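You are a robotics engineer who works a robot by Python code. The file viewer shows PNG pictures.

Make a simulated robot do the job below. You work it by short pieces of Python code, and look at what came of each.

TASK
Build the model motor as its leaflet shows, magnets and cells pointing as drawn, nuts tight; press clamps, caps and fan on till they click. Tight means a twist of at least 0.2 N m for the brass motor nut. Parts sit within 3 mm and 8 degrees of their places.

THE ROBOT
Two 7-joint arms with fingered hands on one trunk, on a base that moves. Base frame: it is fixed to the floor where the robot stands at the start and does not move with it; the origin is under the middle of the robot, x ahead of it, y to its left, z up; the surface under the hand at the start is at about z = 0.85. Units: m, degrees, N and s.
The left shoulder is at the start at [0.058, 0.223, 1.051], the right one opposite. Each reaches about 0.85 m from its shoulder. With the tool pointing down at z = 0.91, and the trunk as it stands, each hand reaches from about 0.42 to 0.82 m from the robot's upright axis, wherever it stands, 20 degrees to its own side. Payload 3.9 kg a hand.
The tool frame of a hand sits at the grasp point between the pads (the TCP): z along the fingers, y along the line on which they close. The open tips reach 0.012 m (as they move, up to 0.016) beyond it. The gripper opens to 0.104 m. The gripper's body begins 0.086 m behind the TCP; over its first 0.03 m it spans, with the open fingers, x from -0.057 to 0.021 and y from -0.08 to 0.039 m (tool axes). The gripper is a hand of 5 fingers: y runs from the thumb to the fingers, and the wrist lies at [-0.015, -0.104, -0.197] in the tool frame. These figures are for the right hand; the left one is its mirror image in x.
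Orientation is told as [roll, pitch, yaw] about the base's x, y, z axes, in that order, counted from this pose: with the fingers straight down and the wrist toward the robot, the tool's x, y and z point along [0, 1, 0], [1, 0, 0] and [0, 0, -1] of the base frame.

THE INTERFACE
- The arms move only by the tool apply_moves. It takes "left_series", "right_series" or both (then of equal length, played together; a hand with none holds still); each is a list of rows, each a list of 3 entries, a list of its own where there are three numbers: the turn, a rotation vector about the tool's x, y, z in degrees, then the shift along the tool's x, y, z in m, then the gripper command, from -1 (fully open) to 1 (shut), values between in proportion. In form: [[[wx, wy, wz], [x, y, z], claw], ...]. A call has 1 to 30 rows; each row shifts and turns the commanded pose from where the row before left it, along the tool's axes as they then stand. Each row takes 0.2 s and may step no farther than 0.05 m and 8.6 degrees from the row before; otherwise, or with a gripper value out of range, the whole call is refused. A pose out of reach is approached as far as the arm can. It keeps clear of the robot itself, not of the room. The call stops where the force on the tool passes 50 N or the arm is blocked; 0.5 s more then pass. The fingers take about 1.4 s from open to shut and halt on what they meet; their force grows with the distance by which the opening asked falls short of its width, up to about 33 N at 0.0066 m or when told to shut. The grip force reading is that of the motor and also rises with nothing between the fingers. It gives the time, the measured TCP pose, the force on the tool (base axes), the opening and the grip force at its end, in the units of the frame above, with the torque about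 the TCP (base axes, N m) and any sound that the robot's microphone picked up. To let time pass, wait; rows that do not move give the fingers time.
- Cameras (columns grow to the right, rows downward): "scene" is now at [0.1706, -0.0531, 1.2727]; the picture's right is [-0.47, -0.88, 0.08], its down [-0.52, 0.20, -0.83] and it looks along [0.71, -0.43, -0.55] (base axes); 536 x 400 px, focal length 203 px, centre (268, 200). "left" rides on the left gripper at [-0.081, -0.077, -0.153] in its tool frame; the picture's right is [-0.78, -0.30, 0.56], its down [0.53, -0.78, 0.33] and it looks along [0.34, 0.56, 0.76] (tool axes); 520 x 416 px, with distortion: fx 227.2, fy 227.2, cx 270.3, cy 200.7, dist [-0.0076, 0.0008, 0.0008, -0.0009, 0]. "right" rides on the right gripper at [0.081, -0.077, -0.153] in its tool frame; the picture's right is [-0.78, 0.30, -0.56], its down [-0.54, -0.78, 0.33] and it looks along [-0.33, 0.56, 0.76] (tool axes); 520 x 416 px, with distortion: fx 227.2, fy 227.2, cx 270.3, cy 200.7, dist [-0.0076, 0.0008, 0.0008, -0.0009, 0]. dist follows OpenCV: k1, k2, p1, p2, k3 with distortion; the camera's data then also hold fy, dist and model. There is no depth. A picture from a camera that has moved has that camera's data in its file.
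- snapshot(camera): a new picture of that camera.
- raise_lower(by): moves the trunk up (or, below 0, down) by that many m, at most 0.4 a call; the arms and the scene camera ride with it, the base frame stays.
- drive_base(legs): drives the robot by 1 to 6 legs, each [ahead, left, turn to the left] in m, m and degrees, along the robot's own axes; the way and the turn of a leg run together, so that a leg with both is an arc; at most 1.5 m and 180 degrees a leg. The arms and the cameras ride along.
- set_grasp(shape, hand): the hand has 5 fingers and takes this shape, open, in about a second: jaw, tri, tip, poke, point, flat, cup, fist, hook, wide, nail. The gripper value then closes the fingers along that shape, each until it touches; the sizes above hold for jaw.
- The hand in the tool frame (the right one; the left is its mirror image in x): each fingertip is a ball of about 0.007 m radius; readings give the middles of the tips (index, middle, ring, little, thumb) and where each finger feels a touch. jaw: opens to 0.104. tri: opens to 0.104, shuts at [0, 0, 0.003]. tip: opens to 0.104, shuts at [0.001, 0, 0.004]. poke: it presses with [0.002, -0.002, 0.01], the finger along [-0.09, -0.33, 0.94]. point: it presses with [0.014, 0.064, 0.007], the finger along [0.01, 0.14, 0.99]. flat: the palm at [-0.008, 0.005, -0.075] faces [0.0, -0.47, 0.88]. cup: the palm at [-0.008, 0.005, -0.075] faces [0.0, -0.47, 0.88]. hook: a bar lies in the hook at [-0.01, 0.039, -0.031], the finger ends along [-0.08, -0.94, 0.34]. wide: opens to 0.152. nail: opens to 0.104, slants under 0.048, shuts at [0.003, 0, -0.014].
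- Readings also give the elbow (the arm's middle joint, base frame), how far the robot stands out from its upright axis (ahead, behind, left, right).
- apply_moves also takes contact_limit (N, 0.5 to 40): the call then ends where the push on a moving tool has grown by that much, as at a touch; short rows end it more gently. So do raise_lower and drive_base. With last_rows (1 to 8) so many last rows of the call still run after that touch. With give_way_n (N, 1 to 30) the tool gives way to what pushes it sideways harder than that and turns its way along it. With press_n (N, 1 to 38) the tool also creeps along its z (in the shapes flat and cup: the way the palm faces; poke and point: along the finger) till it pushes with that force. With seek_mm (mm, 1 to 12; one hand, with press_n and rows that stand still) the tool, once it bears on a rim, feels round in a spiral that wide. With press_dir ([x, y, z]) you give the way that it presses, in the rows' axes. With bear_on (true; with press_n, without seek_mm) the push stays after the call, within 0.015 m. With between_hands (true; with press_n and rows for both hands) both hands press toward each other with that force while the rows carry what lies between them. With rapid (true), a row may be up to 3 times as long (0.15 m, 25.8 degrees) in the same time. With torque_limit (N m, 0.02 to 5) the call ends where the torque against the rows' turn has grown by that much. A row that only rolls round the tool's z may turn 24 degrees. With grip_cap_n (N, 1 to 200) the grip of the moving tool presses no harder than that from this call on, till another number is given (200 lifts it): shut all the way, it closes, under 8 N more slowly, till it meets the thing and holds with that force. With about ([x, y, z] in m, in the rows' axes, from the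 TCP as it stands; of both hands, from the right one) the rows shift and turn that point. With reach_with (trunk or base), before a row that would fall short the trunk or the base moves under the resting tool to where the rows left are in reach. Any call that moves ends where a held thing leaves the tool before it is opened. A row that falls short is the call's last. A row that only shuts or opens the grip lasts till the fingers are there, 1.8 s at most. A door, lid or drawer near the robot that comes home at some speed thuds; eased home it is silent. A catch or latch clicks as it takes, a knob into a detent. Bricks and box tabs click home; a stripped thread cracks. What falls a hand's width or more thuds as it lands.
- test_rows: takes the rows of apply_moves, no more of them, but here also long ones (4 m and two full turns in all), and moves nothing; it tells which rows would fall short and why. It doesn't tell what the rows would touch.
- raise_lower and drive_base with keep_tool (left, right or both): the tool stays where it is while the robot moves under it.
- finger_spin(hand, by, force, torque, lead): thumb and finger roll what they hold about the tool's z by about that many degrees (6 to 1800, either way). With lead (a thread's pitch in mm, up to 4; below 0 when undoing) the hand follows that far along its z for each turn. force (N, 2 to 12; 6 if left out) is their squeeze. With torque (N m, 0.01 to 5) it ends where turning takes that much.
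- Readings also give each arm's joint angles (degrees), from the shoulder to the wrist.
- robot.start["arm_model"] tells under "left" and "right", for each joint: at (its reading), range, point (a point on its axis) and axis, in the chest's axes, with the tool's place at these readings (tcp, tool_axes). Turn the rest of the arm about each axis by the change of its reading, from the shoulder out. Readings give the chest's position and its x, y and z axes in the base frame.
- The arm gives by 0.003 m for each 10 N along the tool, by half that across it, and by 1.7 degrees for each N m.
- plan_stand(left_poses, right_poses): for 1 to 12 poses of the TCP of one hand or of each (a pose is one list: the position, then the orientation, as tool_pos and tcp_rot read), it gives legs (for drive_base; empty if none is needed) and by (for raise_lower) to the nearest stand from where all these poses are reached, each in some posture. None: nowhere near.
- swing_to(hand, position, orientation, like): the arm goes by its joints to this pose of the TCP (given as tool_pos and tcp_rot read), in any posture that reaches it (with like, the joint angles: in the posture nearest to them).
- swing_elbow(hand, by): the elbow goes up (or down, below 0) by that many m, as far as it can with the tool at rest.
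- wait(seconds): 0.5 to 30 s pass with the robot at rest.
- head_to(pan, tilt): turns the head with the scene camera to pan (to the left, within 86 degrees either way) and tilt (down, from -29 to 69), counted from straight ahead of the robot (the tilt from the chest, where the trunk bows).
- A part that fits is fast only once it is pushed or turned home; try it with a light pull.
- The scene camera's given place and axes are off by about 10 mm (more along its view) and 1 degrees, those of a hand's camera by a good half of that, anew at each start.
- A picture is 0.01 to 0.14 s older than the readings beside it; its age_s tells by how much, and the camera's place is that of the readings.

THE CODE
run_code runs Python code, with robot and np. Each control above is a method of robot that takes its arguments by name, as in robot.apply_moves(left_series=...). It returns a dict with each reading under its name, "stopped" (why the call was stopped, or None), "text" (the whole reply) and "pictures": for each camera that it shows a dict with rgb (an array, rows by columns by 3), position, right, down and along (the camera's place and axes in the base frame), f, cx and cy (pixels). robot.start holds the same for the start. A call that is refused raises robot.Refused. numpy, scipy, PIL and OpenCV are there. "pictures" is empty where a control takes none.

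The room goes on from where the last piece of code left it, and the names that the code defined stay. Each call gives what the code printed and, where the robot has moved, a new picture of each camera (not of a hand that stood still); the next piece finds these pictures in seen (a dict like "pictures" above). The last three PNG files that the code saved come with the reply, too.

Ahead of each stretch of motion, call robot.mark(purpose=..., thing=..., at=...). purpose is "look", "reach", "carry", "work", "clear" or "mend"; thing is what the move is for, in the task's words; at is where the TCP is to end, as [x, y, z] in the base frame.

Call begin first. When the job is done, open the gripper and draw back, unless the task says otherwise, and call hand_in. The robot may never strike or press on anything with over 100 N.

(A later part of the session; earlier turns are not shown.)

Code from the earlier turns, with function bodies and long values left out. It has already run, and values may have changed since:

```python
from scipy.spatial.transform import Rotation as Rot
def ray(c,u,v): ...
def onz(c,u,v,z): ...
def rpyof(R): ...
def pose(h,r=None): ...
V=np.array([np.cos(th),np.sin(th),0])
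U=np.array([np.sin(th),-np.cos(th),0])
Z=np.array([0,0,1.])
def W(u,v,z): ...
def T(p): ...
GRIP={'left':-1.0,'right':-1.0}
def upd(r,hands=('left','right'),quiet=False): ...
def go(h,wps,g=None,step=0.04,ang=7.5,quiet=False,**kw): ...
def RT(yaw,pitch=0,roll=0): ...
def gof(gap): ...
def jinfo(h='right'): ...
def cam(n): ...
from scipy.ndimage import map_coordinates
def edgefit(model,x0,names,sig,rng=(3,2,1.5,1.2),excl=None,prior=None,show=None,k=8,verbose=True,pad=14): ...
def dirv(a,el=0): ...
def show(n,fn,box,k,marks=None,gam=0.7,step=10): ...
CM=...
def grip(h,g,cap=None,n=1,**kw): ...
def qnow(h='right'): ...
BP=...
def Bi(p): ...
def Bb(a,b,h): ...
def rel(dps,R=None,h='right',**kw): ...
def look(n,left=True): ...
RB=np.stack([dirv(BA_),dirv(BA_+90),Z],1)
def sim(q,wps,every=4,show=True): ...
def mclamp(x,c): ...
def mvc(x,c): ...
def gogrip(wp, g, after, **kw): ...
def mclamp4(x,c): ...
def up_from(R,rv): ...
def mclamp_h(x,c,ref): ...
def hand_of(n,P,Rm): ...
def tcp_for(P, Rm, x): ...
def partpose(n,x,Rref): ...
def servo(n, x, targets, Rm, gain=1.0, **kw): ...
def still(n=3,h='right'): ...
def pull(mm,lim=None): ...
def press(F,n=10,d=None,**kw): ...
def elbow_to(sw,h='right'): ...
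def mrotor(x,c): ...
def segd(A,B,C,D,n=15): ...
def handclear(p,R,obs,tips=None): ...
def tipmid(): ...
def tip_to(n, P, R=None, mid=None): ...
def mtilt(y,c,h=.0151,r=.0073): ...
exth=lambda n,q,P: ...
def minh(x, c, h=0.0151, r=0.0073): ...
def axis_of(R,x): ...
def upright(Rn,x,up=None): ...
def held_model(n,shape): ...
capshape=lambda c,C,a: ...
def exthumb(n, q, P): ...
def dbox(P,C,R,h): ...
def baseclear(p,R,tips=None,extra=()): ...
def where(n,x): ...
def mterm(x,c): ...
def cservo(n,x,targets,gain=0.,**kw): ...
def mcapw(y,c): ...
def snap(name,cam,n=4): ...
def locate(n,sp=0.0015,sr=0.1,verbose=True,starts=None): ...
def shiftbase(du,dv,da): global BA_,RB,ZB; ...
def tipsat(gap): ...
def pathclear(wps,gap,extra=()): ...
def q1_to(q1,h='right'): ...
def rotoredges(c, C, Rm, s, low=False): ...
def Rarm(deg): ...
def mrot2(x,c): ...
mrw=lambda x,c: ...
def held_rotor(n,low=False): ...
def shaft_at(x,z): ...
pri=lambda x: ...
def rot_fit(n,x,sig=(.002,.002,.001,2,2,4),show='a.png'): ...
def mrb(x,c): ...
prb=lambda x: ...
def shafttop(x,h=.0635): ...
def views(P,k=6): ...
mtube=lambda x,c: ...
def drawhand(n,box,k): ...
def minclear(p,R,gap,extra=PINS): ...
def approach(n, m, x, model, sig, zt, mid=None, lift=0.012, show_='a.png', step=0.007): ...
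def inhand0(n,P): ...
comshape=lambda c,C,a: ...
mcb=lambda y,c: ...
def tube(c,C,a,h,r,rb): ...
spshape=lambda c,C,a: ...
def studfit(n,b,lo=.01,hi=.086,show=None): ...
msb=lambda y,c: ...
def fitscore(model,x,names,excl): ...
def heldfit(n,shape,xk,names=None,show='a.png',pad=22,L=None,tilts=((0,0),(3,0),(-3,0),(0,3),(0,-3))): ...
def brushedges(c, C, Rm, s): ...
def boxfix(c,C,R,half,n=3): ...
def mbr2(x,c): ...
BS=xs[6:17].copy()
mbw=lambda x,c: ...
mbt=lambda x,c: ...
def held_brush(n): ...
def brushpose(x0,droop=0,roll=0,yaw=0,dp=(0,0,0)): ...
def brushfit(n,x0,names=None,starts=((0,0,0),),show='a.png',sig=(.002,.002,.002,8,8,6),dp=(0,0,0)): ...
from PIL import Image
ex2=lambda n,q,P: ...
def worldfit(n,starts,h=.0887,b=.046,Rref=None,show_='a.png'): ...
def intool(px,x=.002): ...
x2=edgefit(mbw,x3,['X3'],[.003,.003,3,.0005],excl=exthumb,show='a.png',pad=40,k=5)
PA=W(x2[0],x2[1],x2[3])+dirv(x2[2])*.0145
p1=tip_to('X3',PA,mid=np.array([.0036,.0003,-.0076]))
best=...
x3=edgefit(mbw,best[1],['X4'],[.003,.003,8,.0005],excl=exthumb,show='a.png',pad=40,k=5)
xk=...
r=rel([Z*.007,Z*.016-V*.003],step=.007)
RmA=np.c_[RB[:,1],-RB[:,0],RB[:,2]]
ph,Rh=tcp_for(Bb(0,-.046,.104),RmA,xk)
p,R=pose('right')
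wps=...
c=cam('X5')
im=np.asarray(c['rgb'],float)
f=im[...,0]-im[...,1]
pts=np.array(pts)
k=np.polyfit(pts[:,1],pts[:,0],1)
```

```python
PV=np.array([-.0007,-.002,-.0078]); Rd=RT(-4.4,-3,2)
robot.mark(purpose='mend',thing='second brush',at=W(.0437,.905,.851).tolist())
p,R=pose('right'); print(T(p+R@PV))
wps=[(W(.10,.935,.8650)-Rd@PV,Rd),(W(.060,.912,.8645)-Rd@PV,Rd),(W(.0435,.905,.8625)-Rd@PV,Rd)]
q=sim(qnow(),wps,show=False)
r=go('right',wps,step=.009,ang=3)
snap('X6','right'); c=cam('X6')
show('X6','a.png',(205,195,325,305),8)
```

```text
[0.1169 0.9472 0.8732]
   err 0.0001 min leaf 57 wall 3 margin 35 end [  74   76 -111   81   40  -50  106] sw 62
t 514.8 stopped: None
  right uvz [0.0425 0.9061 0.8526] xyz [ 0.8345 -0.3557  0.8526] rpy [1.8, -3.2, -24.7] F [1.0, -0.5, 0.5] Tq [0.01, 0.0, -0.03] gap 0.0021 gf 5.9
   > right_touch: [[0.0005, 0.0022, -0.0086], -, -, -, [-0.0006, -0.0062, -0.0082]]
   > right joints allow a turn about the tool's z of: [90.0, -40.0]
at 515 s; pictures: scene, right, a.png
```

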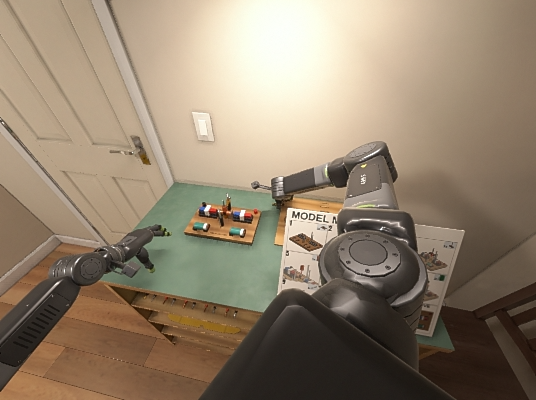

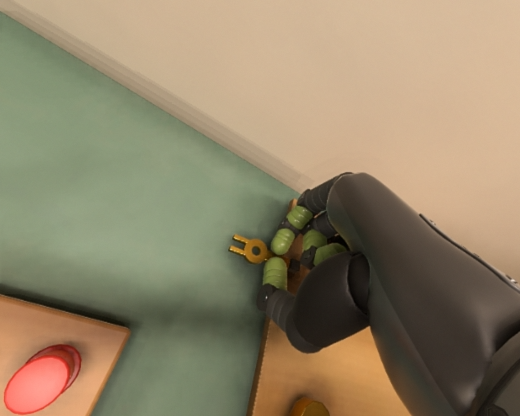

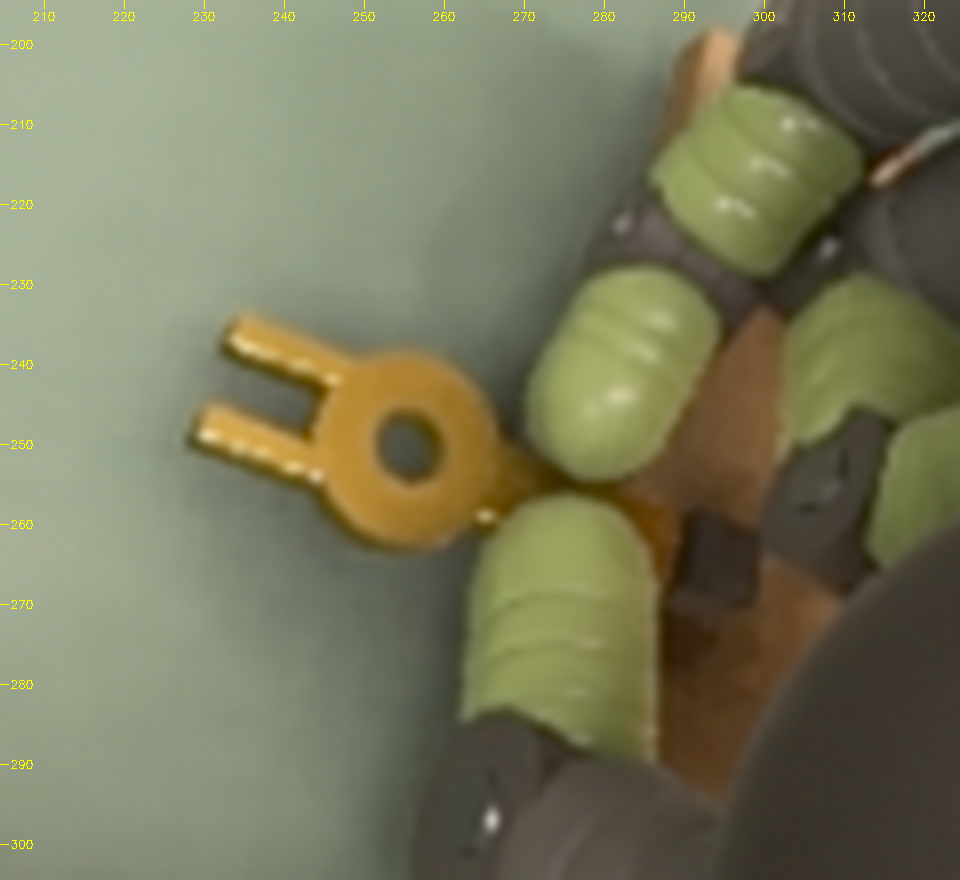

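```python
im=np.asarray(c['rgb'],float); show('X6','b.png',(230,310,300,416),8)
p,R=pose('right'); print('pivot',T(c['p']+c['R']@PV))
r=rel([-Z*.0025],step=.0015,contact_limit=1.5)
r=grip('right',gof(.016))
p,R=pose('right')
r=go('right',[(p+Z*.012,R),(p+Z*.032,RT(0.9,-3,-8))],step=.012,ang=5)
r=upd(robot.set_grasp(shape='tip',hand='right'),('right',)); GRIP['right']=-1
look('X7'); c=cam('X7'); show('X7','a.png',(190,195,320,305),7)
```

```text
pivot [0.0433 0.9037 0.8603]
t 515.9 stopped: None
  right uvz [0.0428 0.9071 0.8518] xyz [ 0.8353 -0.3563  0.8518] rpy [1.8, -3.2, -24.7] F [1.0, 0.7, -0.2] Tq [0.0, 0.0, 0.01] gap 0.0021 gf 5.8
   > right_touch: [[-0.0001, 0.0021, -0.0076], -, -, -, [-0.0008, -0.0053, -0.0076]]
   > right joints allow a turn about the tool's z of: [90.0, -40.0]
t 517.2 stopped: None
  right uvz [0.0428 0.907  0.8517] xyz [ 0.8352 -0.3563  0.8517] rpy [1.8, -3.1, -24.7] F [0.4, 0.2, 0.0] Tq [0.05, -0.03, 0.0] gap 0.0164 gf 0.1
   > left_mean force: [0.25, -0.05, 0.09]
   > right_mean force: [0.02, -0.09, -0.04]
   > right joints allow a turn about the tool's z of: [90.0, -40.0]
  tips [[0.0029, 0.0155, -0.0127], [-0.0067, -0.0041, -0.0473], [-0.0252, -0.0056, -0.0579], [-0.0376, -0.0079, -0.0642], [0.0018, -0.0161, -0.0148]]
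t 518.8 stopped: None
  right uvz [0.042  0.9078 0.8835] xyz [ 0.8362 -0.3558  0.8835] rpy [-8.3, -2.9, -19.6] F [0.0, -0.1, 0.1] Tq [-0.01, 0.04, -0.01] gap 0.0164 gf 0.0
   > right joints allow a turn about the tool's z of: [90.0, -40.0]
t 519.7 stopped: None
  right uvz [0.0432 0.9075 0.8822] xyz [ 0.8355 -0.3568  0.8822] rpy [-8.2, -2.9, -19.6] F [0.3, -0.7, -0.1] Tq [0.03, 0.04, 0.03] gap 0.0911 gf 0.1
  locate X7 rot [ 0.   -0.   -0.02] shift mm [-2.1   1.54  0.13] n 14 score 11 med|r| 0.09
  locate X7l rot [-0.06  0.04  0.09] shift mm [-0.53  0.73  0.2 ] n 253 score 177 med|r| 0.22
at 522 s; pictures: scene, right, b.png, a.png
```

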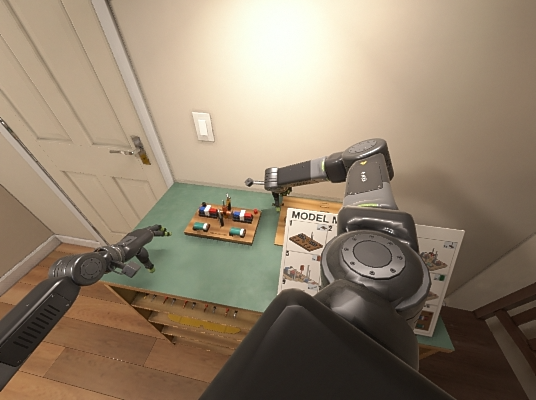

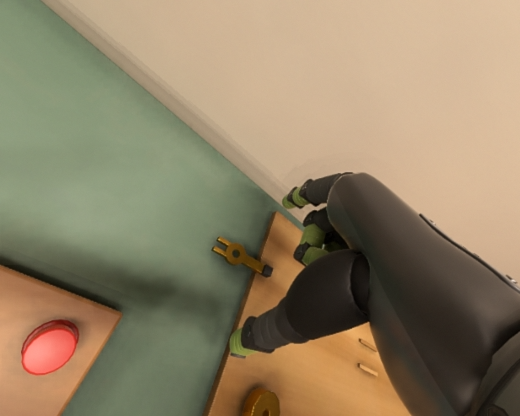

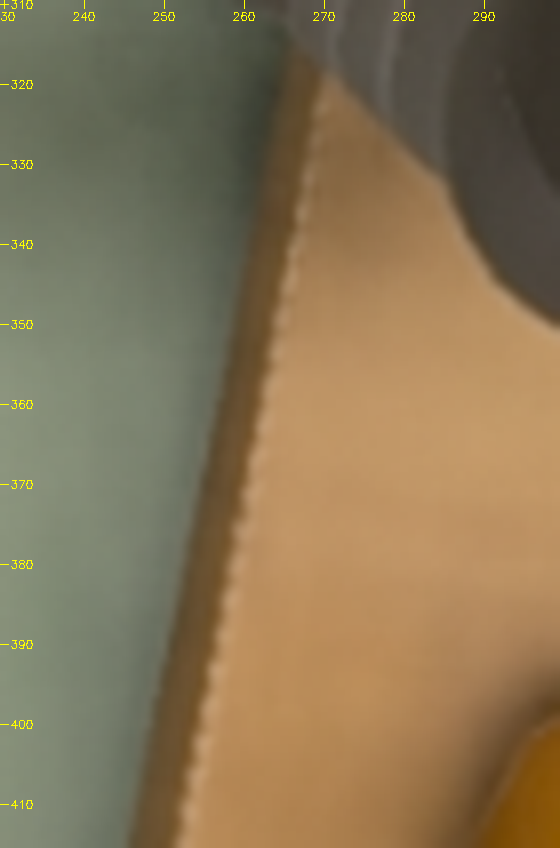

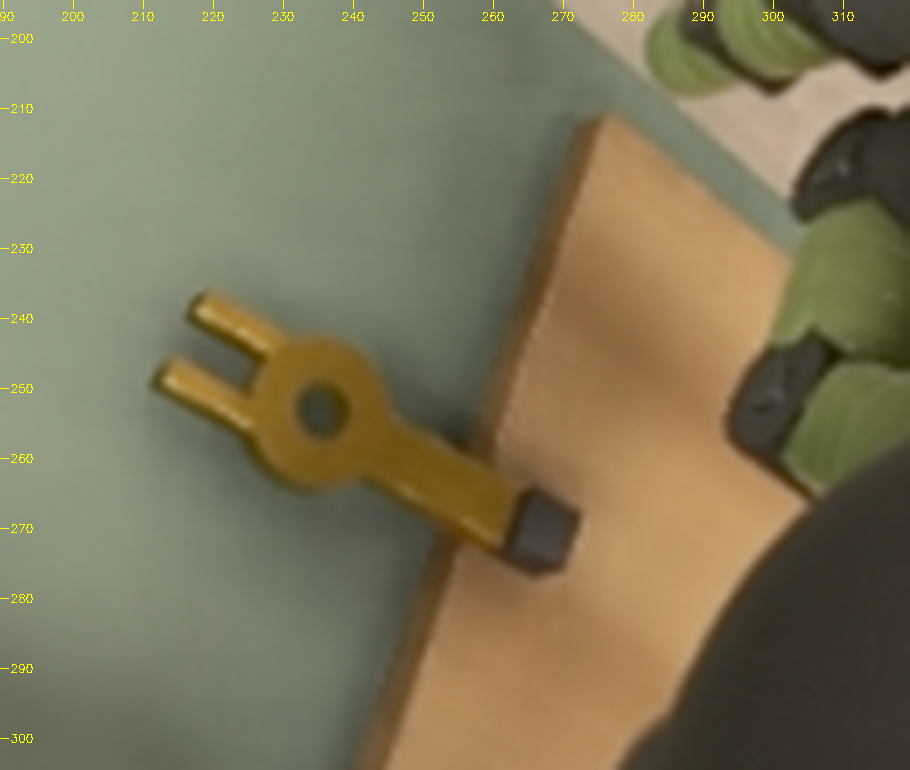

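```python
CM.pop('X7',None); c=cam('X7')
def Rramp(hd,tl): return Rarm(hd)@Rot.from_euler('y',-tl,degrees=True).as_matrix()
mramp=lambda x,c: brushedges(c,W(x[0],x[1],x[3]),Rramp(x[2],x[4]),BS)
pr=lambda x: np.array([(x[3]-.018*np.sin(np.radians(x[4]))-.8500)/.0003])
xr=edgefit(mramp,[.026,.904,0,.8536,10.5],['X7'],[.003,.003,5,.001,1.0],excl=exthumb,prior=pr,show='a.png',pad=25,k=5)
for px in ((276.5,211),(265,243),(251,285),(245,303)): print(T(onz(c,*px,.858)).round(4))
for px in ((272.3,213),(261,243),(241,303)): print('bottom',T(onz(c,*px,.850)).round(4))
Rr=Rramp(xr[2],xr[4]); Cr=W(xr[0],xr[1],xr[3]); PA=Cr+Rr@np.array([.0148,0,.002]); print(T(PA))
```

```text
fit [0.0272 0.9061 0.1686 0.8529 9.4647] +- [0.0003 0.0002 0.391  0.0005 0.8278] n [114]
[0.0508 0.9687 0.858 ]
[0.0504 0.93   0.858 ]
[0.0511 0.8899 0.858 ]
[0.0513 0.8752 0.858 ]
bottom [0.0521 0.9695 0.85  ]
bottom [0.0515 0.9321 0.85  ]
bottom [0.0531 0.8757 0.85  ]
[0.0415 0.9061 0.8573]
at 522 s; pictures: a.png
```

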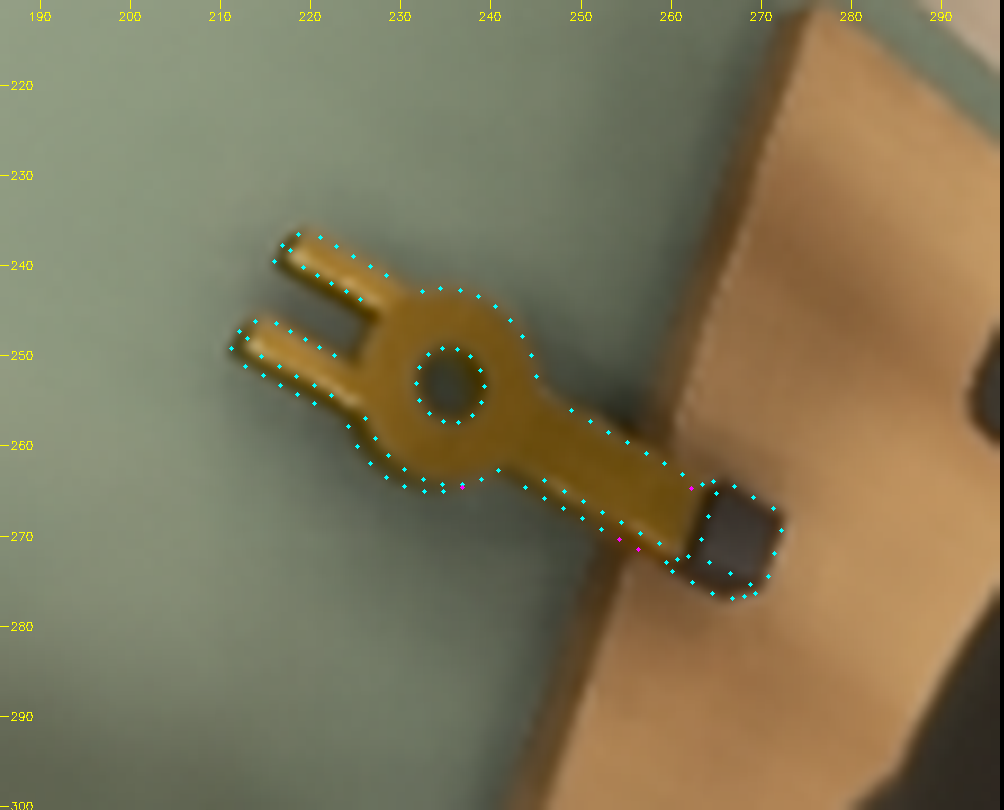

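```python
for n,rows,xf in (('X6',range(335,410,12),lambda y:267-(y-340)*.19),('X7',list(range(222,250,8))+list(range(284,330,8)),lambda y:276.5-(y-211)*.345)):
    c=cam(n); im=np.asarray(c['rgb'],float); out=[]
    for y in rows:
        xs=np.arange(xf(y)-12,xf(y)+4,.1); pr_=np.stack([map_coordinates(im[...,k],[np.full(len(xs),y),xs],order=3) for k in range(3)],-1)
        L=pr_.sum(1); hue=(pr_[:,0]-pr_[:,1])/L; xt=xs[np.gradient(L)[60:].argmax()+60]; xb=xs[np.gradient(hue)[:125].argmax()]
        Pt=onz(c,xt,y,.858); o,d=ray(c,xb,y); nrm=dirv(.9); t_=((Pt-o)@nrm)/(d@nrm); out.append((round(xt,1),round(xb,1),round((o+d*t_)[2],4)))
    print(n,out)
print(BP)
```

```text
X6 [(np.float64(266.6), np.float64(261.6), np.float64(0.8518)), (np.float64(264.5), np.float64(259.6), np.float64(0.8521)), (np.float64(262.4), np.float64(257.6), np.float64(0.8523)), (np.float64(259.8), np.float64(254.9), np.float64(0.8523)), (np.float64(257.7), np.float64(252.6), np.float64(0.8523)), (np.float64(255.6), np.float64(249.8), np.float64(0.8516)), (np.float64(253.2), np.float64(247.7), np.float64(0.8521))]
X7 [(np.float64(272.4), np.float64(268.6), np.float64(0.8516)), (np.float64(269.4), np.float64(266.0), np.float64(0.8524)), (np.float64(267.1), np.float64(263.6), np.float64(0.8524)), (np.float64(263.6), np.float64(260.2), np.float64(0.8527)), (np.float64(251.5), np.float64(246.8), np.float64(0.8513)), (np.float64(248.8), np.float64(244.7), np.float64(0.8523)), (np.float64(246.4), np.float64(241.4), np.float64(0.8512)), (np.float64(243.4), np.float64(239.0), np.float64(0.8521)), (np.float64(240.9), np.float64(236.4), np.float64(0.8521)), (np.float64(238.2), np.float64(233.6), np.float64(0.8521))]
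{'u': np.float64(-0.16319403306409944), 'v': np.float64(0.7736861329112859), 'z': np.float64(0.8727144987258), 'ang': np.float64(0.8973647953065804), 'A': np.float64(0.13421384238292924), 'B0': np.float64(-0.10678691018883169), 'B1': np.float64(0.06346412246398446), 'ca': 0.073, 'cb': -0.075, 'hl': np.float64(0.028985291907454223), 'hw': np.float64(0.016547785899466736), 'tip': np.float64(0.014387922352249144), 'hb': np.float64(0.010501975219240704), 'wt': 0.0025, 'ma': 0.073, 'ml': np.float64(0.038537516785229556), 'mw': np.float64(0.017958951173715692), 'mh': np.float64(0.010128852646669703), 'uw': 0.0115, 'ul': 0.0385, 'fh': 0.02, 'lh': 0.023, 'lt': np.float64(0.014162490929051946), 'iw': 0.009, 'il': 0.036, 'sb': 0.046, 'sr': np.float64(0.0028060958744471286), 'sh': np.float64(0.09033104911276227), 'pb': 0.061, 'pr': np.float64(0.0018754850353268277), 'ph': np.float64(0.05189413137812905), 'br': np.float64(0.009005173173834547), 'bh': np.float64(0.016208716321893062), 'ta': np.float64(0.1149818913436488), 'tb': 0.046, 'tr': np.float64(0.008949715925843116), 'th': np.float64(0.01095027507631521)}
at 522 s; pictures: none, as the robot has not moved
```

```python
pr=lambda x: np.array([(x[3]-.018*np.sin(np.radians(x[4]))-.8520)/.0003,(x[3]+(.0508-x[0])*np.tan(np.radians(x[4]))-.858)/.0003])
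xr=edgefit(mramp,[.026,.906,0,.8546,8.2],['X7'],[.003,.003,5,.001,1.0],excl=exthumb,prior=pr)
Rr=Rramp(xr[2],xr[4]); Cr=W(xr[0],xr[1],xr[3]); PA=Cr+Rr@np.array([.0155,0,.002]); print(T(PA))
r=upd(robot.set_grasp(shape='nail',hand='right'),('right',)); GRIP['right']=-1
Rg=RT(xr[2],-1,0); TMn=np.array([.0034,-.0007,-.0145])
p1=tip_to('X7',W(T(PA)[0],T(PA)[1],.8594),Rg,mid=TMn)
r=go('right',[(p1+Z*.028,Rg),(p1+Z*.008,Rg)],g=gof(.017),step=.004,ang=2)
snap('X8','right'); c=cam('X8')
xr2=edgefit(mramp,xr,['X8'],[.003,.003,3,.0004,.3],excl=exthumb,show='a.png',pad=25,k=5)
Rr=Rramp(xr2[2],xr2[4]); Cr=W(xr2[0],xr2[1],xr2[3]); PA=Cr+Rr@np.array([.0155,0,.002])
print('arm pt in tool',(1e3*c['R'].T@(PA-c['p'])).round(1),(c['R'].T@Rr[:,0]).round(3),r['right_fingertips'])
```

```text
fit [0.0264 0.9055 0.7394 0.8544 7.9619] +- [0.0003 0.0002 0.3669 0.0004 0.7348] n [113]
[0.0415 0.9057 0.8585]
t 524.6 stopped: None
  right uvz [0.0432 0.9075 0.8821] xyz [ 0.8355 -0.3568  0.8821] rpy [-8.2, -2.9, -19.6] F [0.5, -0.7, -0.3] Tq [0.0, -0.01, -0.01] gap 0.0966 gf 0.0
t 527.3 stopped: None
  right uvz [0.044  0.9069 0.8541] xyz [ 0.8347 -0.3574  0.8541] rpy [0.2, -0.9, -20.0] F [-0.1, -0.1, 0.1] Tq [-0.03, -0.01, 0.02] gap 0.0164 gf 0.1
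   > right joints allow a turn about the tool's z of: [90.0, -30.0]
fit [0.0262 0.9065 1.4339 0.8541 7.9357] +- [0.0003 0.0003 0.4523 0.0007 0.5788] n [92]
arm pt in tool [ 2.8 -0.  -4.1] [-0.99   0.02  -0.141] [[0.0034, 0.016, -0.0133], [-0.0087, -0.0034, -0.0469], [-0.0248, -0.0071, -0.0557], [-0.0361, -0.0082, -0.0614], [0.0026, -0.0163, -0.0145]]
at 527 s; pictures: scene, right, a.png
```

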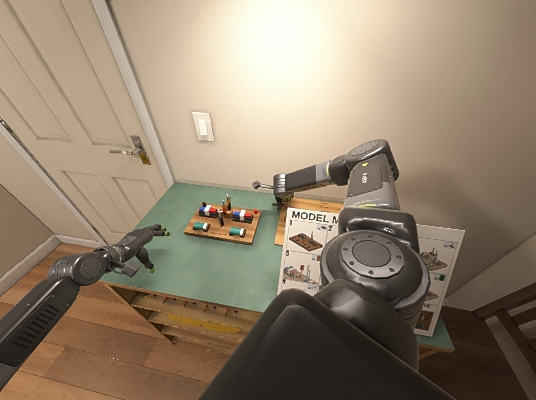

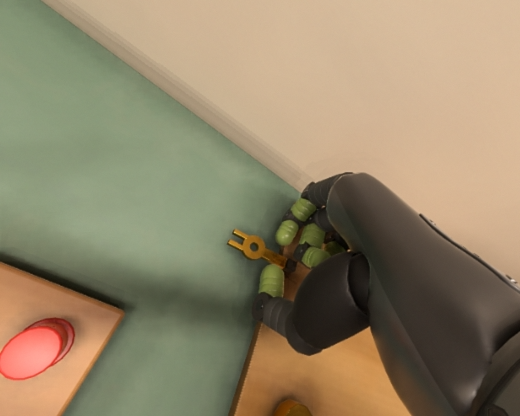

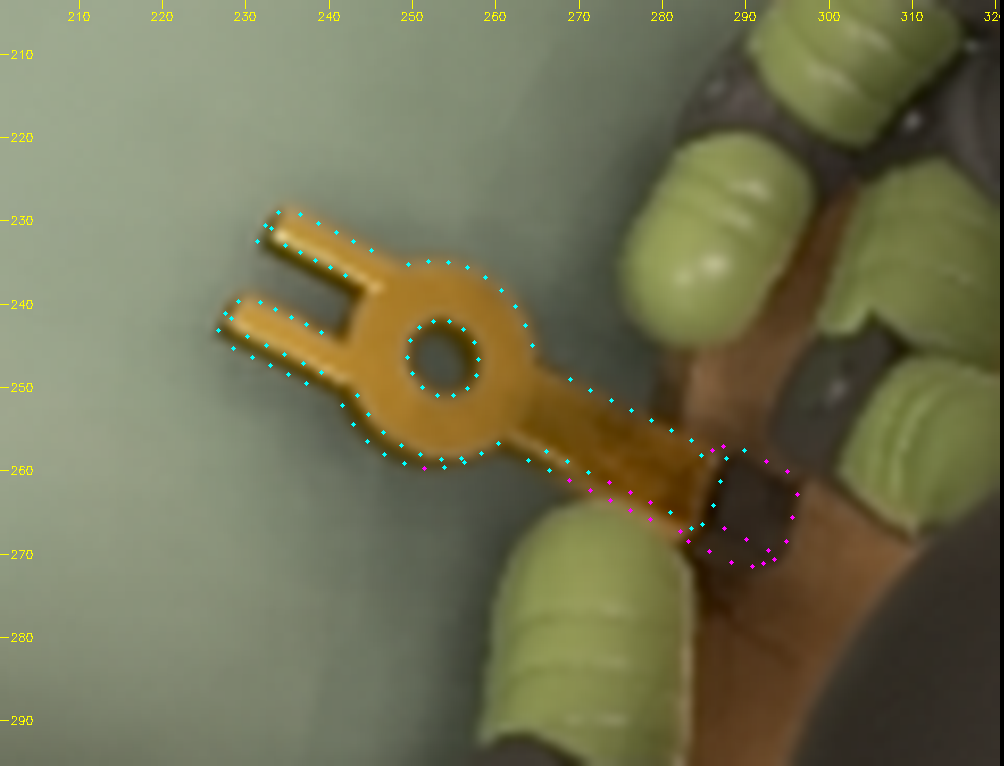

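```python
p1=tip_to('X8',W(T(PA)[0],T(PA)[1],.8594),mid=np.array([.0034,-.0003,-.0145])); R=pose('right')[1]; print(T(p1))
r=go('right',[(p1+Z*.004,R),(p1-Z*.003,R)],step=.003,contact_limit=2.5)
r=press(3,4)
if pose('right')[0][2]<.8465:
    GRIP['right']=1; r=press(3,9,grip_cap_n=6); t=np.array(r['right_fingertips']); print(t[[0,4]])
    for i in (0,4):
        if r.get('right_touch') and r['right_touch'][i] is not None: print('d',(1e3*(np.array(r['right_touch'][i])-t[i])).round(1))
snap('X9','right'); c=cam('X9')
xr3=edgefit(mramp,xr2,['X9'],[.003,.003,6,.0004,.3],excl=exthumb,show='a.png',pad=25,k=5)
Rr=Rramp(xr3[2],xr3[4]); xk=np.r_[c['R'].T@(W(xr3[0],xr3[1],xr3[3])-c['p']),Rot.from_matrix(c['R'].T@Rr@np.array([[0,1,0],[1,0,0],[0,0,-1.]]).T).as_rotvec(degrees=True)]; print(xk)
```

```text
[0.0446 0.9074 0.8449]
t 529.3 stopped: stopped in row 6 (right hand): the force on the tool changed by as much as was asked; the commanded pose now lies on the row's line, as far along as the tool got
  right uvz [0.0441 0.9078 0.8434] xyz [ 0.8355 -0.3578  0.8434] rpy [0.2, -0.8, -20.0] F [0.9, 0.9, 0.1] Tq [-0.02, 0.0, 0.01] gap 0.0169 gf 0.0
   > right_touch: [-, [-0.0115, 0.0044, -0.0232], -, -, [-0.0072, -0.0383, -0.0149]]
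   > right joints allow a turn about the tool's z of: [90.0, -30.0]
   > stopped in row 6 (right hand): the force on the tool changed by as much as was asked; the commanded pose now lies on the row's line, as far along as the tool got
t 530.5 stopped: None
  right uvz [0.0438 0.9086 0.8426] xyz [ 0.8363 -0.3578  0.8426] rpy [0.2, -0.7, -20.0] F [0.8, 0.4, 4.3] Tq [0.02, 0.04, -0.06] gap 0.017 gf 0.0
   > left_mean force: [-0.06, 0.17, -0.12]
   > right_mean force: [0.33, 1.06, 2.75]
   > right_touch: [[0.0069, 0.0112, -0.0064], [-0.0111, 0.0034, -0.0243], -, -, [-0.0069, -0.0378, -0.0151]]
   > right joints allow a turn about the tool's z of: [90.0, -30.0]
t 532.9 stopped: None
  right uvz [0.0449 0.9069 0.8423] xyz [ 0.8344 -0.3582  0.8423] rpy [0.2, -0.8, -19.9] F [1.3, 1.2, 1.7] Tq [0.03, 0.01, 0.0] gap 0.0054 gf 6.4
   > left_mean force: [-0.09, -0.05, -0.02]
   > right_mean force: [0.17, 0.55, 2.47]
   > right_touch: [[0.0051, 0.0049, -0.0134], -, -, -, [0.0031, -0.0049, -0.0162]]
   > right joints allow a turn about the tool's z of: [90.0, -30.0]
[[ 0.0045  0.0073 -0.014 ]
 [ 0.0028 -0.0107 -0.0162]]
d [ 0.6 -2.4  0.6]
d [0.3 5.8 0. ]
fit [0.0274 0.906  1.7622 0.8544 7.9808] +- [0.0003 0.0003 0.5972 0.0007 0.5872] n [73]
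[ 0.0176 -0.0006 -0.012  -5.8386 -6.9551 88.5184]
at 533 s; pictures: scene, right, a.png
```

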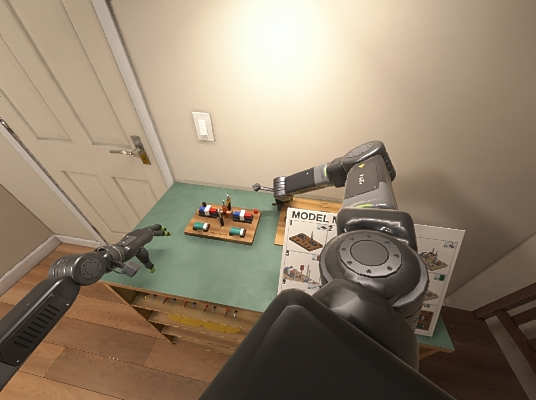

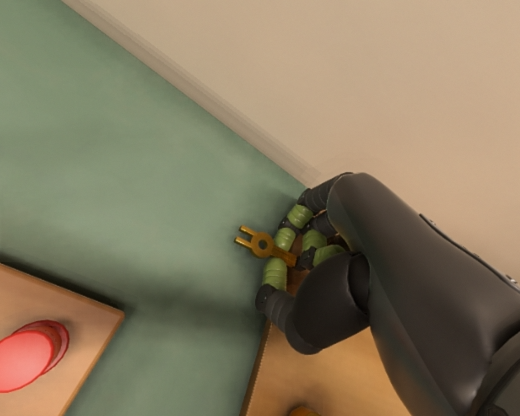

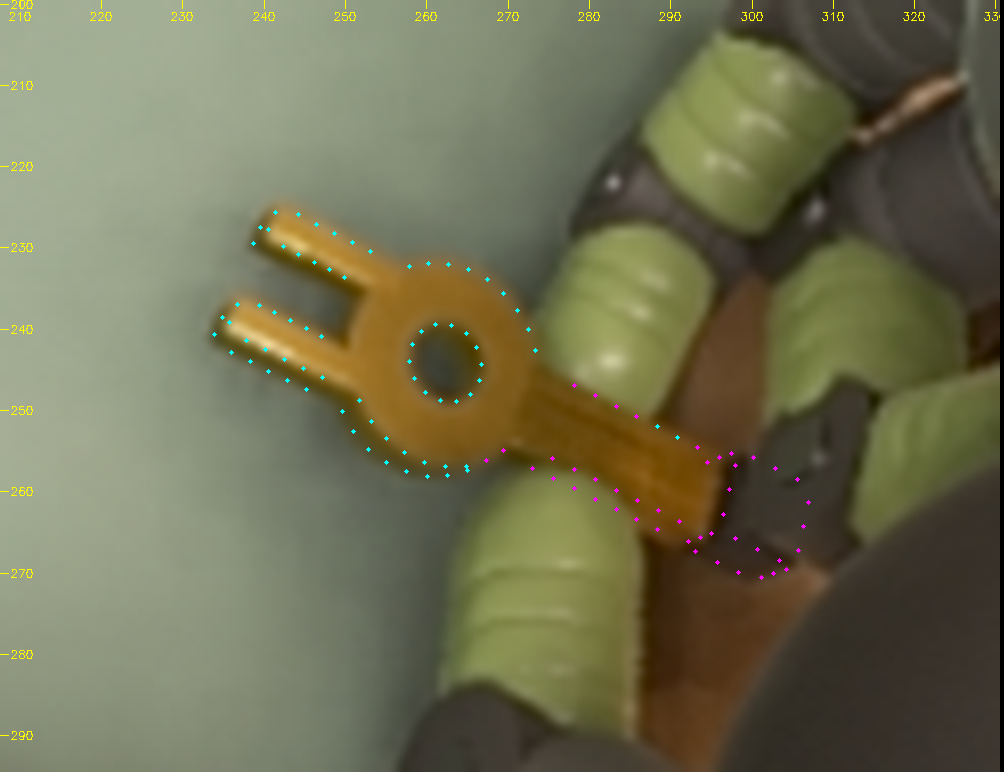

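```python
robot.mark(purpose='carry',thing='second brush',at=Bb(0,-.032,.06).tolist())
r=rel([Z*.008,Z*.024],step=.008); print(r['right_fingertips'])
snap('X10','right')
xk4=brushfit('X10',xk,starts=[(0,0,0),(-6,0,0),(-12,0,0),(0,10,0),(0,-10,0)])
ph,Rh=tcp_for(Bb(0,-.046,.104),RmA,xk); print(T(ph),rpyof(Rh)); p,R=pose('right')
wps=[(p+Z*.04-V*.01,R),(W(.02,.85,.975),RT(25,-1,4)),(W(-.07,.77,1.0),RT(66,-1,6)),(ph+Z*.02+U*.04,Rh),(ph,Rh),(ph-Z*.03,Rh)]
q=sim(qnow(),wps,every=3)
```

```text
t 534.4 stopped: None
  right uvz [0.0454 0.9062 0.8651] xyz [ 0.8335 -0.3584  0.8651] rpy [0.2, -0.8, -19.9] F [-0.1, 0.0, 0.0] Tq [0.0, 0.01, -0.02] gap 0.0038 gf 2.9
   > right_touch: [[0.0026, 0.0021, -0.0146], -, -, -, [0.0025, -0.0056, -0.0151]]
   > right joints allow a turn about the tool's z of: [90.0, -30.0]
[[0.0038, 0.0072, -0.0129], [-0.0087, -0.0046, -0.0535], [-0.0248, -0.0048, -0.062], [-0.0368, -0.0066, -0.0664], [0.0024, -0.0116, -0.0154]]
fit [  0.0179  -0.0019  -0.0119  -2.1752 -13.9998  87.6769] +- [0.0007 0.0007 0.0014 2.5235 2.5705 1.1505] n [76]
  score 56 hole [0.0275 0.904  0.877 ] [192.7 127.3   4.3] heading(table) 3.0 droop -10.0 roll -6.9 carbon end z 0.8833
[-0.1631  0.7434  0.9623] [ 8.1793 -0.617  69.1364]
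   [0.039 0.884 0.923] yaw    7 [  82   86 -108   93   45  -53   87] sw 71 leaf 72 wall 62
   [0.021 0.853 0.971] yaw   24 [  86   93 -104  101   52  -48   66] sw 78 leaf 79 wall 98
   [-0.015  0.819  0.985] yaw   41 [  87   93 -102  103   63  -42   47] sw 80 leaf 82 wall 123
   [-0.052  0.786  0.995] yaw   58 [  88   90 -101  101   78  -39   24] sw 81 leaf 86 wall 150
   [-0.09   0.76   0.993] yaw   75 [  88   83 -101   95   97  -39   -2] sw 81 leaf 85 wall 174
   [-0.134  0.743  0.977] yaw   90 [  84   73 -100   85  114  -42  -26] sw 79 leaf 78 wall 160
   [-0.163  0.743  0.932] yaw   90 [  79   66 -100   77  117  -37  -30] sw 76 leaf 63 wall 160
   err 0.0001 min leaf 63 wall 43 margin 37 end [  79   66 -100   77  117  -37  -30] sw 76
at 534 s; pictures: scene, right, a.png
```

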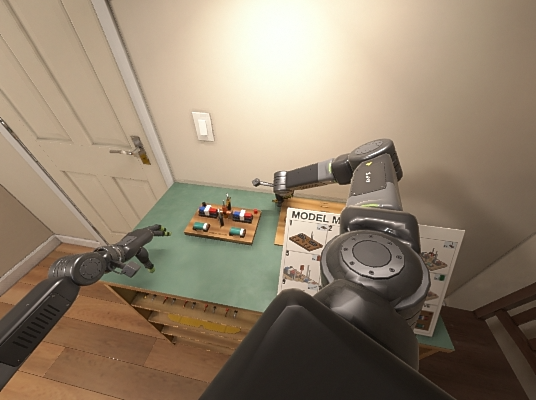

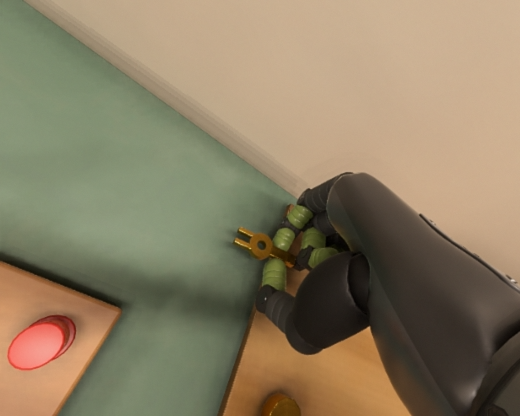

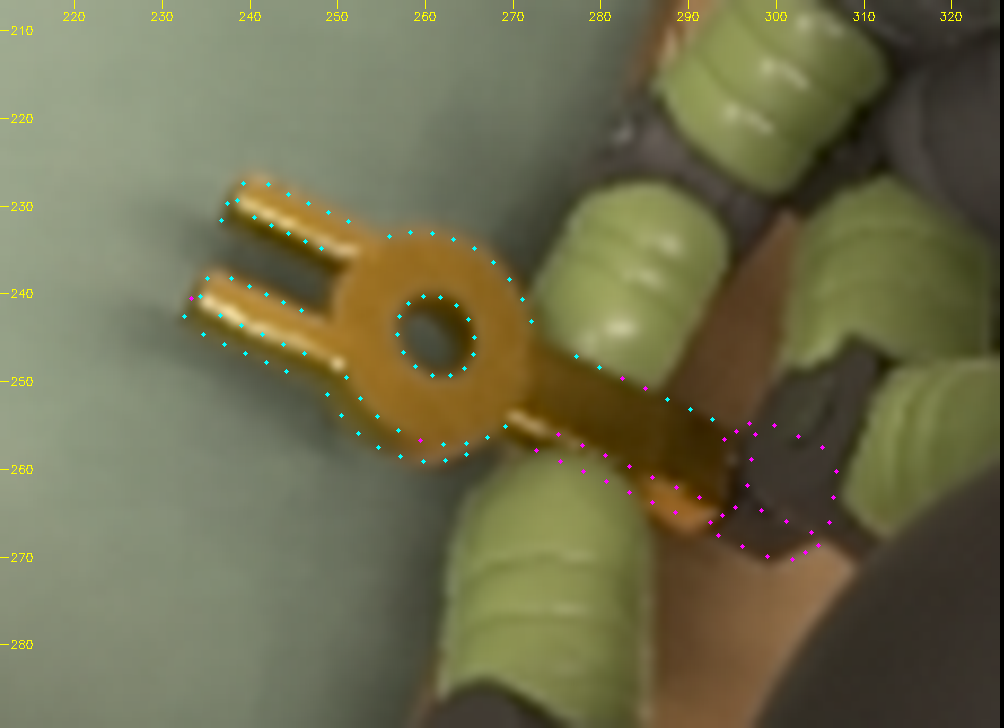

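```python
xkA=(xk+xk4)/2
ph,Rh=tcp_for(Bb(0,-.046,.106),RmA,xkA); ph=ph+U*.001-V*.0005
wps=[(p+Z*.04-V*.01,R),(W(.02,.85,.975),RT(25,-1,4)),(W(-.07,.77,1.0),RT(66,0,6)),(ph+Z*.02+U*.04,Rh),(ph+Z*.005,Rh),(ph,Rh)]
r=go('right',wps,step=.03,ang=7); jinfo('right')
look('X11')
xk6=brushfit('X11',xkA,names=['X11','X11l'],starts=[(0,0,0),(-5,0,0),(0,-8,0),(0,8,0)])
xs=studfit('X11',-.046,lo=.05)
```

```text
t 538.4 stopped: None
  right uvz [-0.1624  0.7415  0.9639] xyz [ 0.7516 -0.1063  0.9639] rpy [9.2, -3.9, 68.6] F [0.6, 0.5, 1.1] Tq [0.0, -0.02, -0.03] gap 0.0046 gf 3.2
   > right_touch: [[0.0042, 0.0019, -0.0145], -, -, -, [0.0033, -0.0057, -0.0145]]
   > right joints allow a turn about the tool's z of: [10.0, -70.0]
  joints [80.7, 69.8, -98.2, 80.9, 117.8, -37.3, -29.2] sw 79 clear 72 tips [[0.0038, 0.007, -0.0138], [-0.0087, -0.0046, -0.0535], [-0.0256, -0.0062, -0.0609], [-0.0368, -0.0066, -0.0664], [0.0024, -0.0116, -0.0154]] trunk [-0.377, 0.015]
  locate X11 rot [ 0.02 -0.    0.07] shift mm [-1.96  1.22 -1.12] n 185 score 134 med|r| 0.24
  locate X11l rot [-0.08  0.05  0.09] shift mm [-0.39  1.04  0.02] n 246 score 166 med|r| 0.23
fit [  0.0184  -0.0019  -0.0125  -5.6648 -12.2146  89.0333] +- [0.0001 0.0001 0.0001 1.0661 1.2142 0.3289] n [79, 65]
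  score 97 hole [-0.1616  0.7265  0.9779] [  0.8 -47.2 105.2] heading(table) 89.9 droop -2.2 roll -0.2 carbon end z 0.9793
  stud [  0.1  -46.02   2.94]
at 538 s; pictures: scene, right, a.png
```

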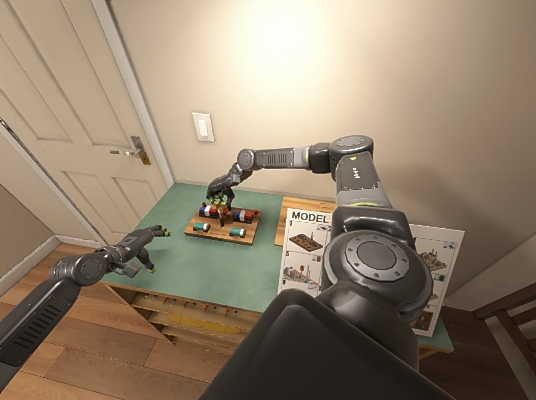

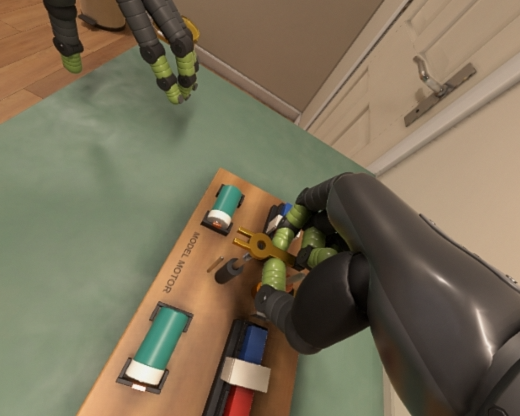

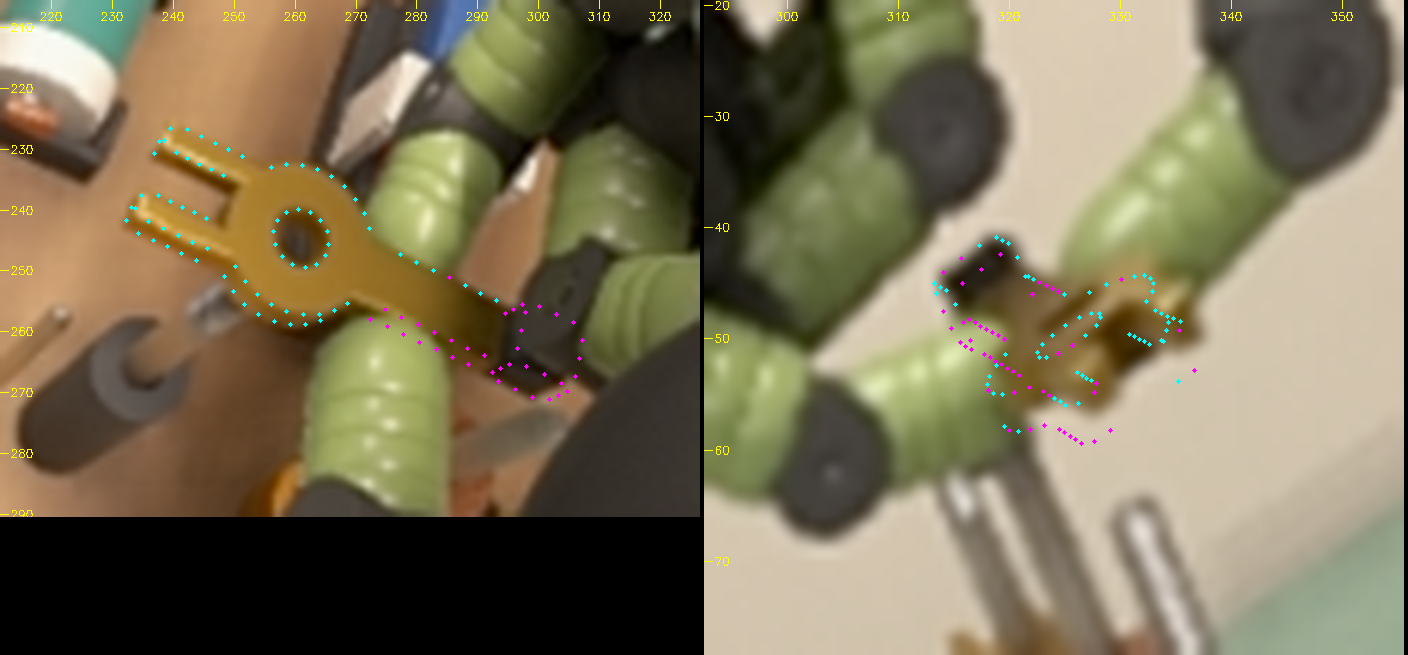

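```python
def depthfit(n,x0,dzs=(-.004,-.003,-.002,-.001,0,.001),tl=((0,0),(4,0),(0,-6),(4,-6),(0,6))):
    c=cam(n); m=held_brush(n); res=[]; rayv=c['R'].T@(c['position']-c['p'])-x0[:3]; rayv/=rayv[2]
    for dz in dzs:
      for dr,ro in tl:
        x=edgefit(m,brushpose(x0,dr,ro,0,dp=rayv*dz),[n,n+'l'],(.002,.002,.002,8,8,6),excl=exthumb,verbose=False,rng=(1.5,1.2,1)); Rm=up_from(c['R'],x[3:6])
        res.append((fitscore(m,x,[n,n+'l'],exthumb),x,-np.degrees(np.arcsin(Rm[2,0])),np.degrees(np.arcsin(Rm[2,1]))))
    res.sort(key=lambda t:-t[0])
    for s,x,d,ro in res[:5]: print(round(s),x.round(4),round(d,1),round(ro,1),(1e3*Bi(c['p']+c['R']@x[:3])).round(1))
    return brushfit(n,res[0][1],names=[n,n+'l'])
xk7=depthfit('X11',xk6)
```

```text
122 [  0.0194  -0.0028  -0.0143  -2.5186 -11.0594  87.598 ] 0.4 -1.3 [  1.8 -47.9 107. ]
122 [  0.0194  -0.0027  -0.0142  -2.5105 -10.8695  87.6661] 0.6 -1.2 [  1.8 -47.9 107. ]
122 [  0.0194  -0.0027  -0.0142  -2.4857 -10.8203  87.6625] 0.6 -1.2 [  1.8 -47.9 107. ]
121 [  0.0194  -0.0027  -0.0142  -2.4659 -10.8197  87.62  ] 0.6 -1.2 [  1.8 -47.9 107. ]
121 [  0.0194  -0.0027  -0.0142  -2.4215 -10.7778  87.6662] 0.7 -1.2 [  1.8 -47.9 107. ]
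fit [  0.0194  -0.0028  -0.0142  -2.3408 -10.9411  87.7049] +- [0.0001 0.0001 0.0001 0.8552 0.9719 0.3256] n [77, 82]
  score 119 hole [-0.1607  0.7258  0.9797] [  1.8 -47.9 107. ] heading(table) 91.6 droop 0.6 roll -1.4 carbon end z 0.9793
at 538 s; pictures: a.png
```

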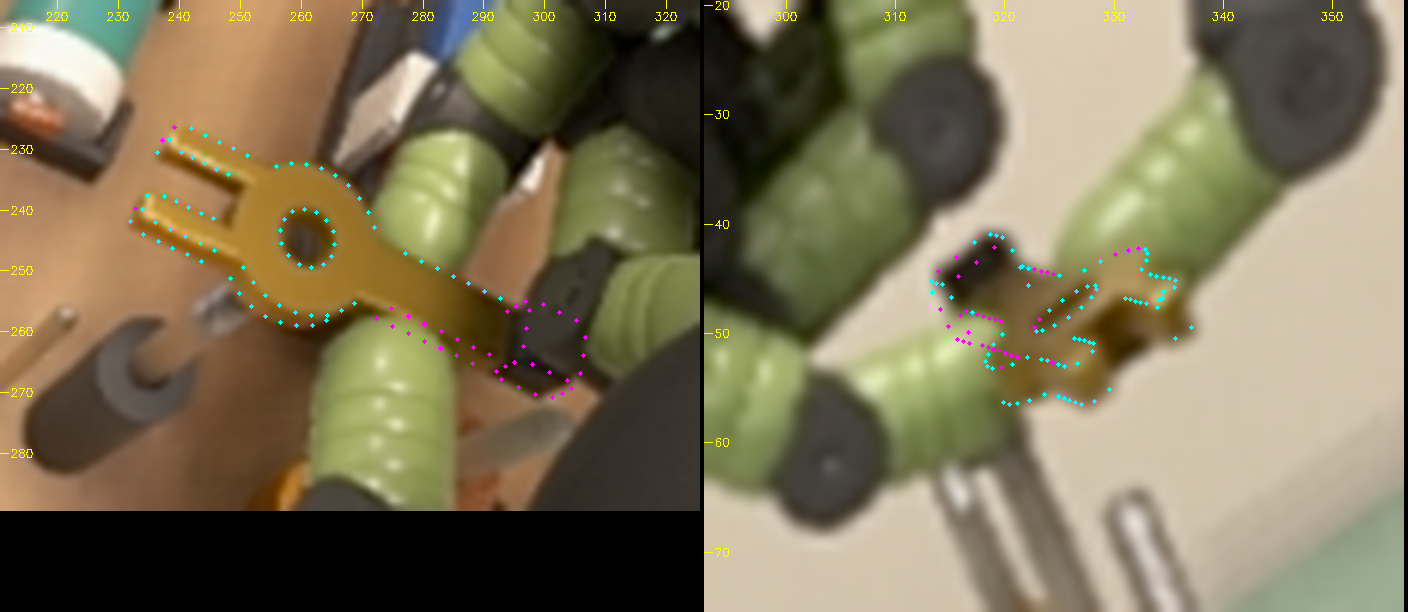

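```python
r=servo('X11',xk7,[Bb(0,-.046,.099),Bb(0,-.046,.0935)],RmA,gain=.7,step=.005,ang=2)
look('X12')
xk8=depthfit('X12',xk7,dzs=(-.001,0,.001),tl=((0,0),(-3,0)))
xs=studfit('X12',-.046,lo=.05)
```

```text
t 539.9 stopped: None
  right uvz [-0.165   0.7447  0.9508] xyz [ 0.7555 -0.1049  0.9508] rpy [8.6, -5.0, 68.1] F [0.3, 0.7, -0.2] Tq [-0.03, -0.01, -0.02] gap 0.0046 gf 3.0
   > right_touch: [[0.004, 0.0022, -0.0138], -, -, -, [0.0034, -0.0064, -0.0151]]
   > right joints allow a turn about the tool's z of: [10.0, -70.0]
  locate X12 rot [ 0.   -0.01  0.1 ] shift mm [-1.42  0.47 -0.64] n 172 score 120 med|r| 0.18
  locate X12l rot [-0.08  0.05  0.07] shift mm [-0.12  0.99 -0.02] n 241 score 159 med|r| 0.23
111 [  0.019   -0.0023  -0.0134  -2.986  -10.0916  87.5384] 0.1 0.6 [ -0.6 -45.4  93.3]
110 [ 0.019  -0.0023 -0.0134 -3.1538 -9.8225 87.5119] 0.1 0.9 [ -0.7 -45.4  93.3]
109 [ 0.019  -0.0023 -0.0134 -3.3687 -9.9382 87.516 ] -0.1 1.0 [ -0.7 -45.4  93.3]
109 [ 0.019  -0.0023 -0.0134 -3.3379 -9.7145 87.5123] 0.1 1.1 [ -0.7 -45.4  93.3]
108 [ 0.019  -0.0023 -0.0134 -3.3186 -9.6276 87.4993] 0.2 1.2 [ -0.7 -45.4  93.3]
fit [ 0.019  -0.0023 -0.0134 -3.1929 -9.8268 87.5316] +- [0.0001 0.0001 0.0001 1.0074 1.1494 0.3445] n [76, 80]
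  score 110 hole [-0.1632  0.7283  0.966 ] [ -0.7 -45.4  93.2] heading(table) 91.2 droop 0.1 roll 0.9 carbon end z 0.9659
  stud [  0.06 -46.1    2.94]
at 540 s; pictures: scene, right, a.png
```

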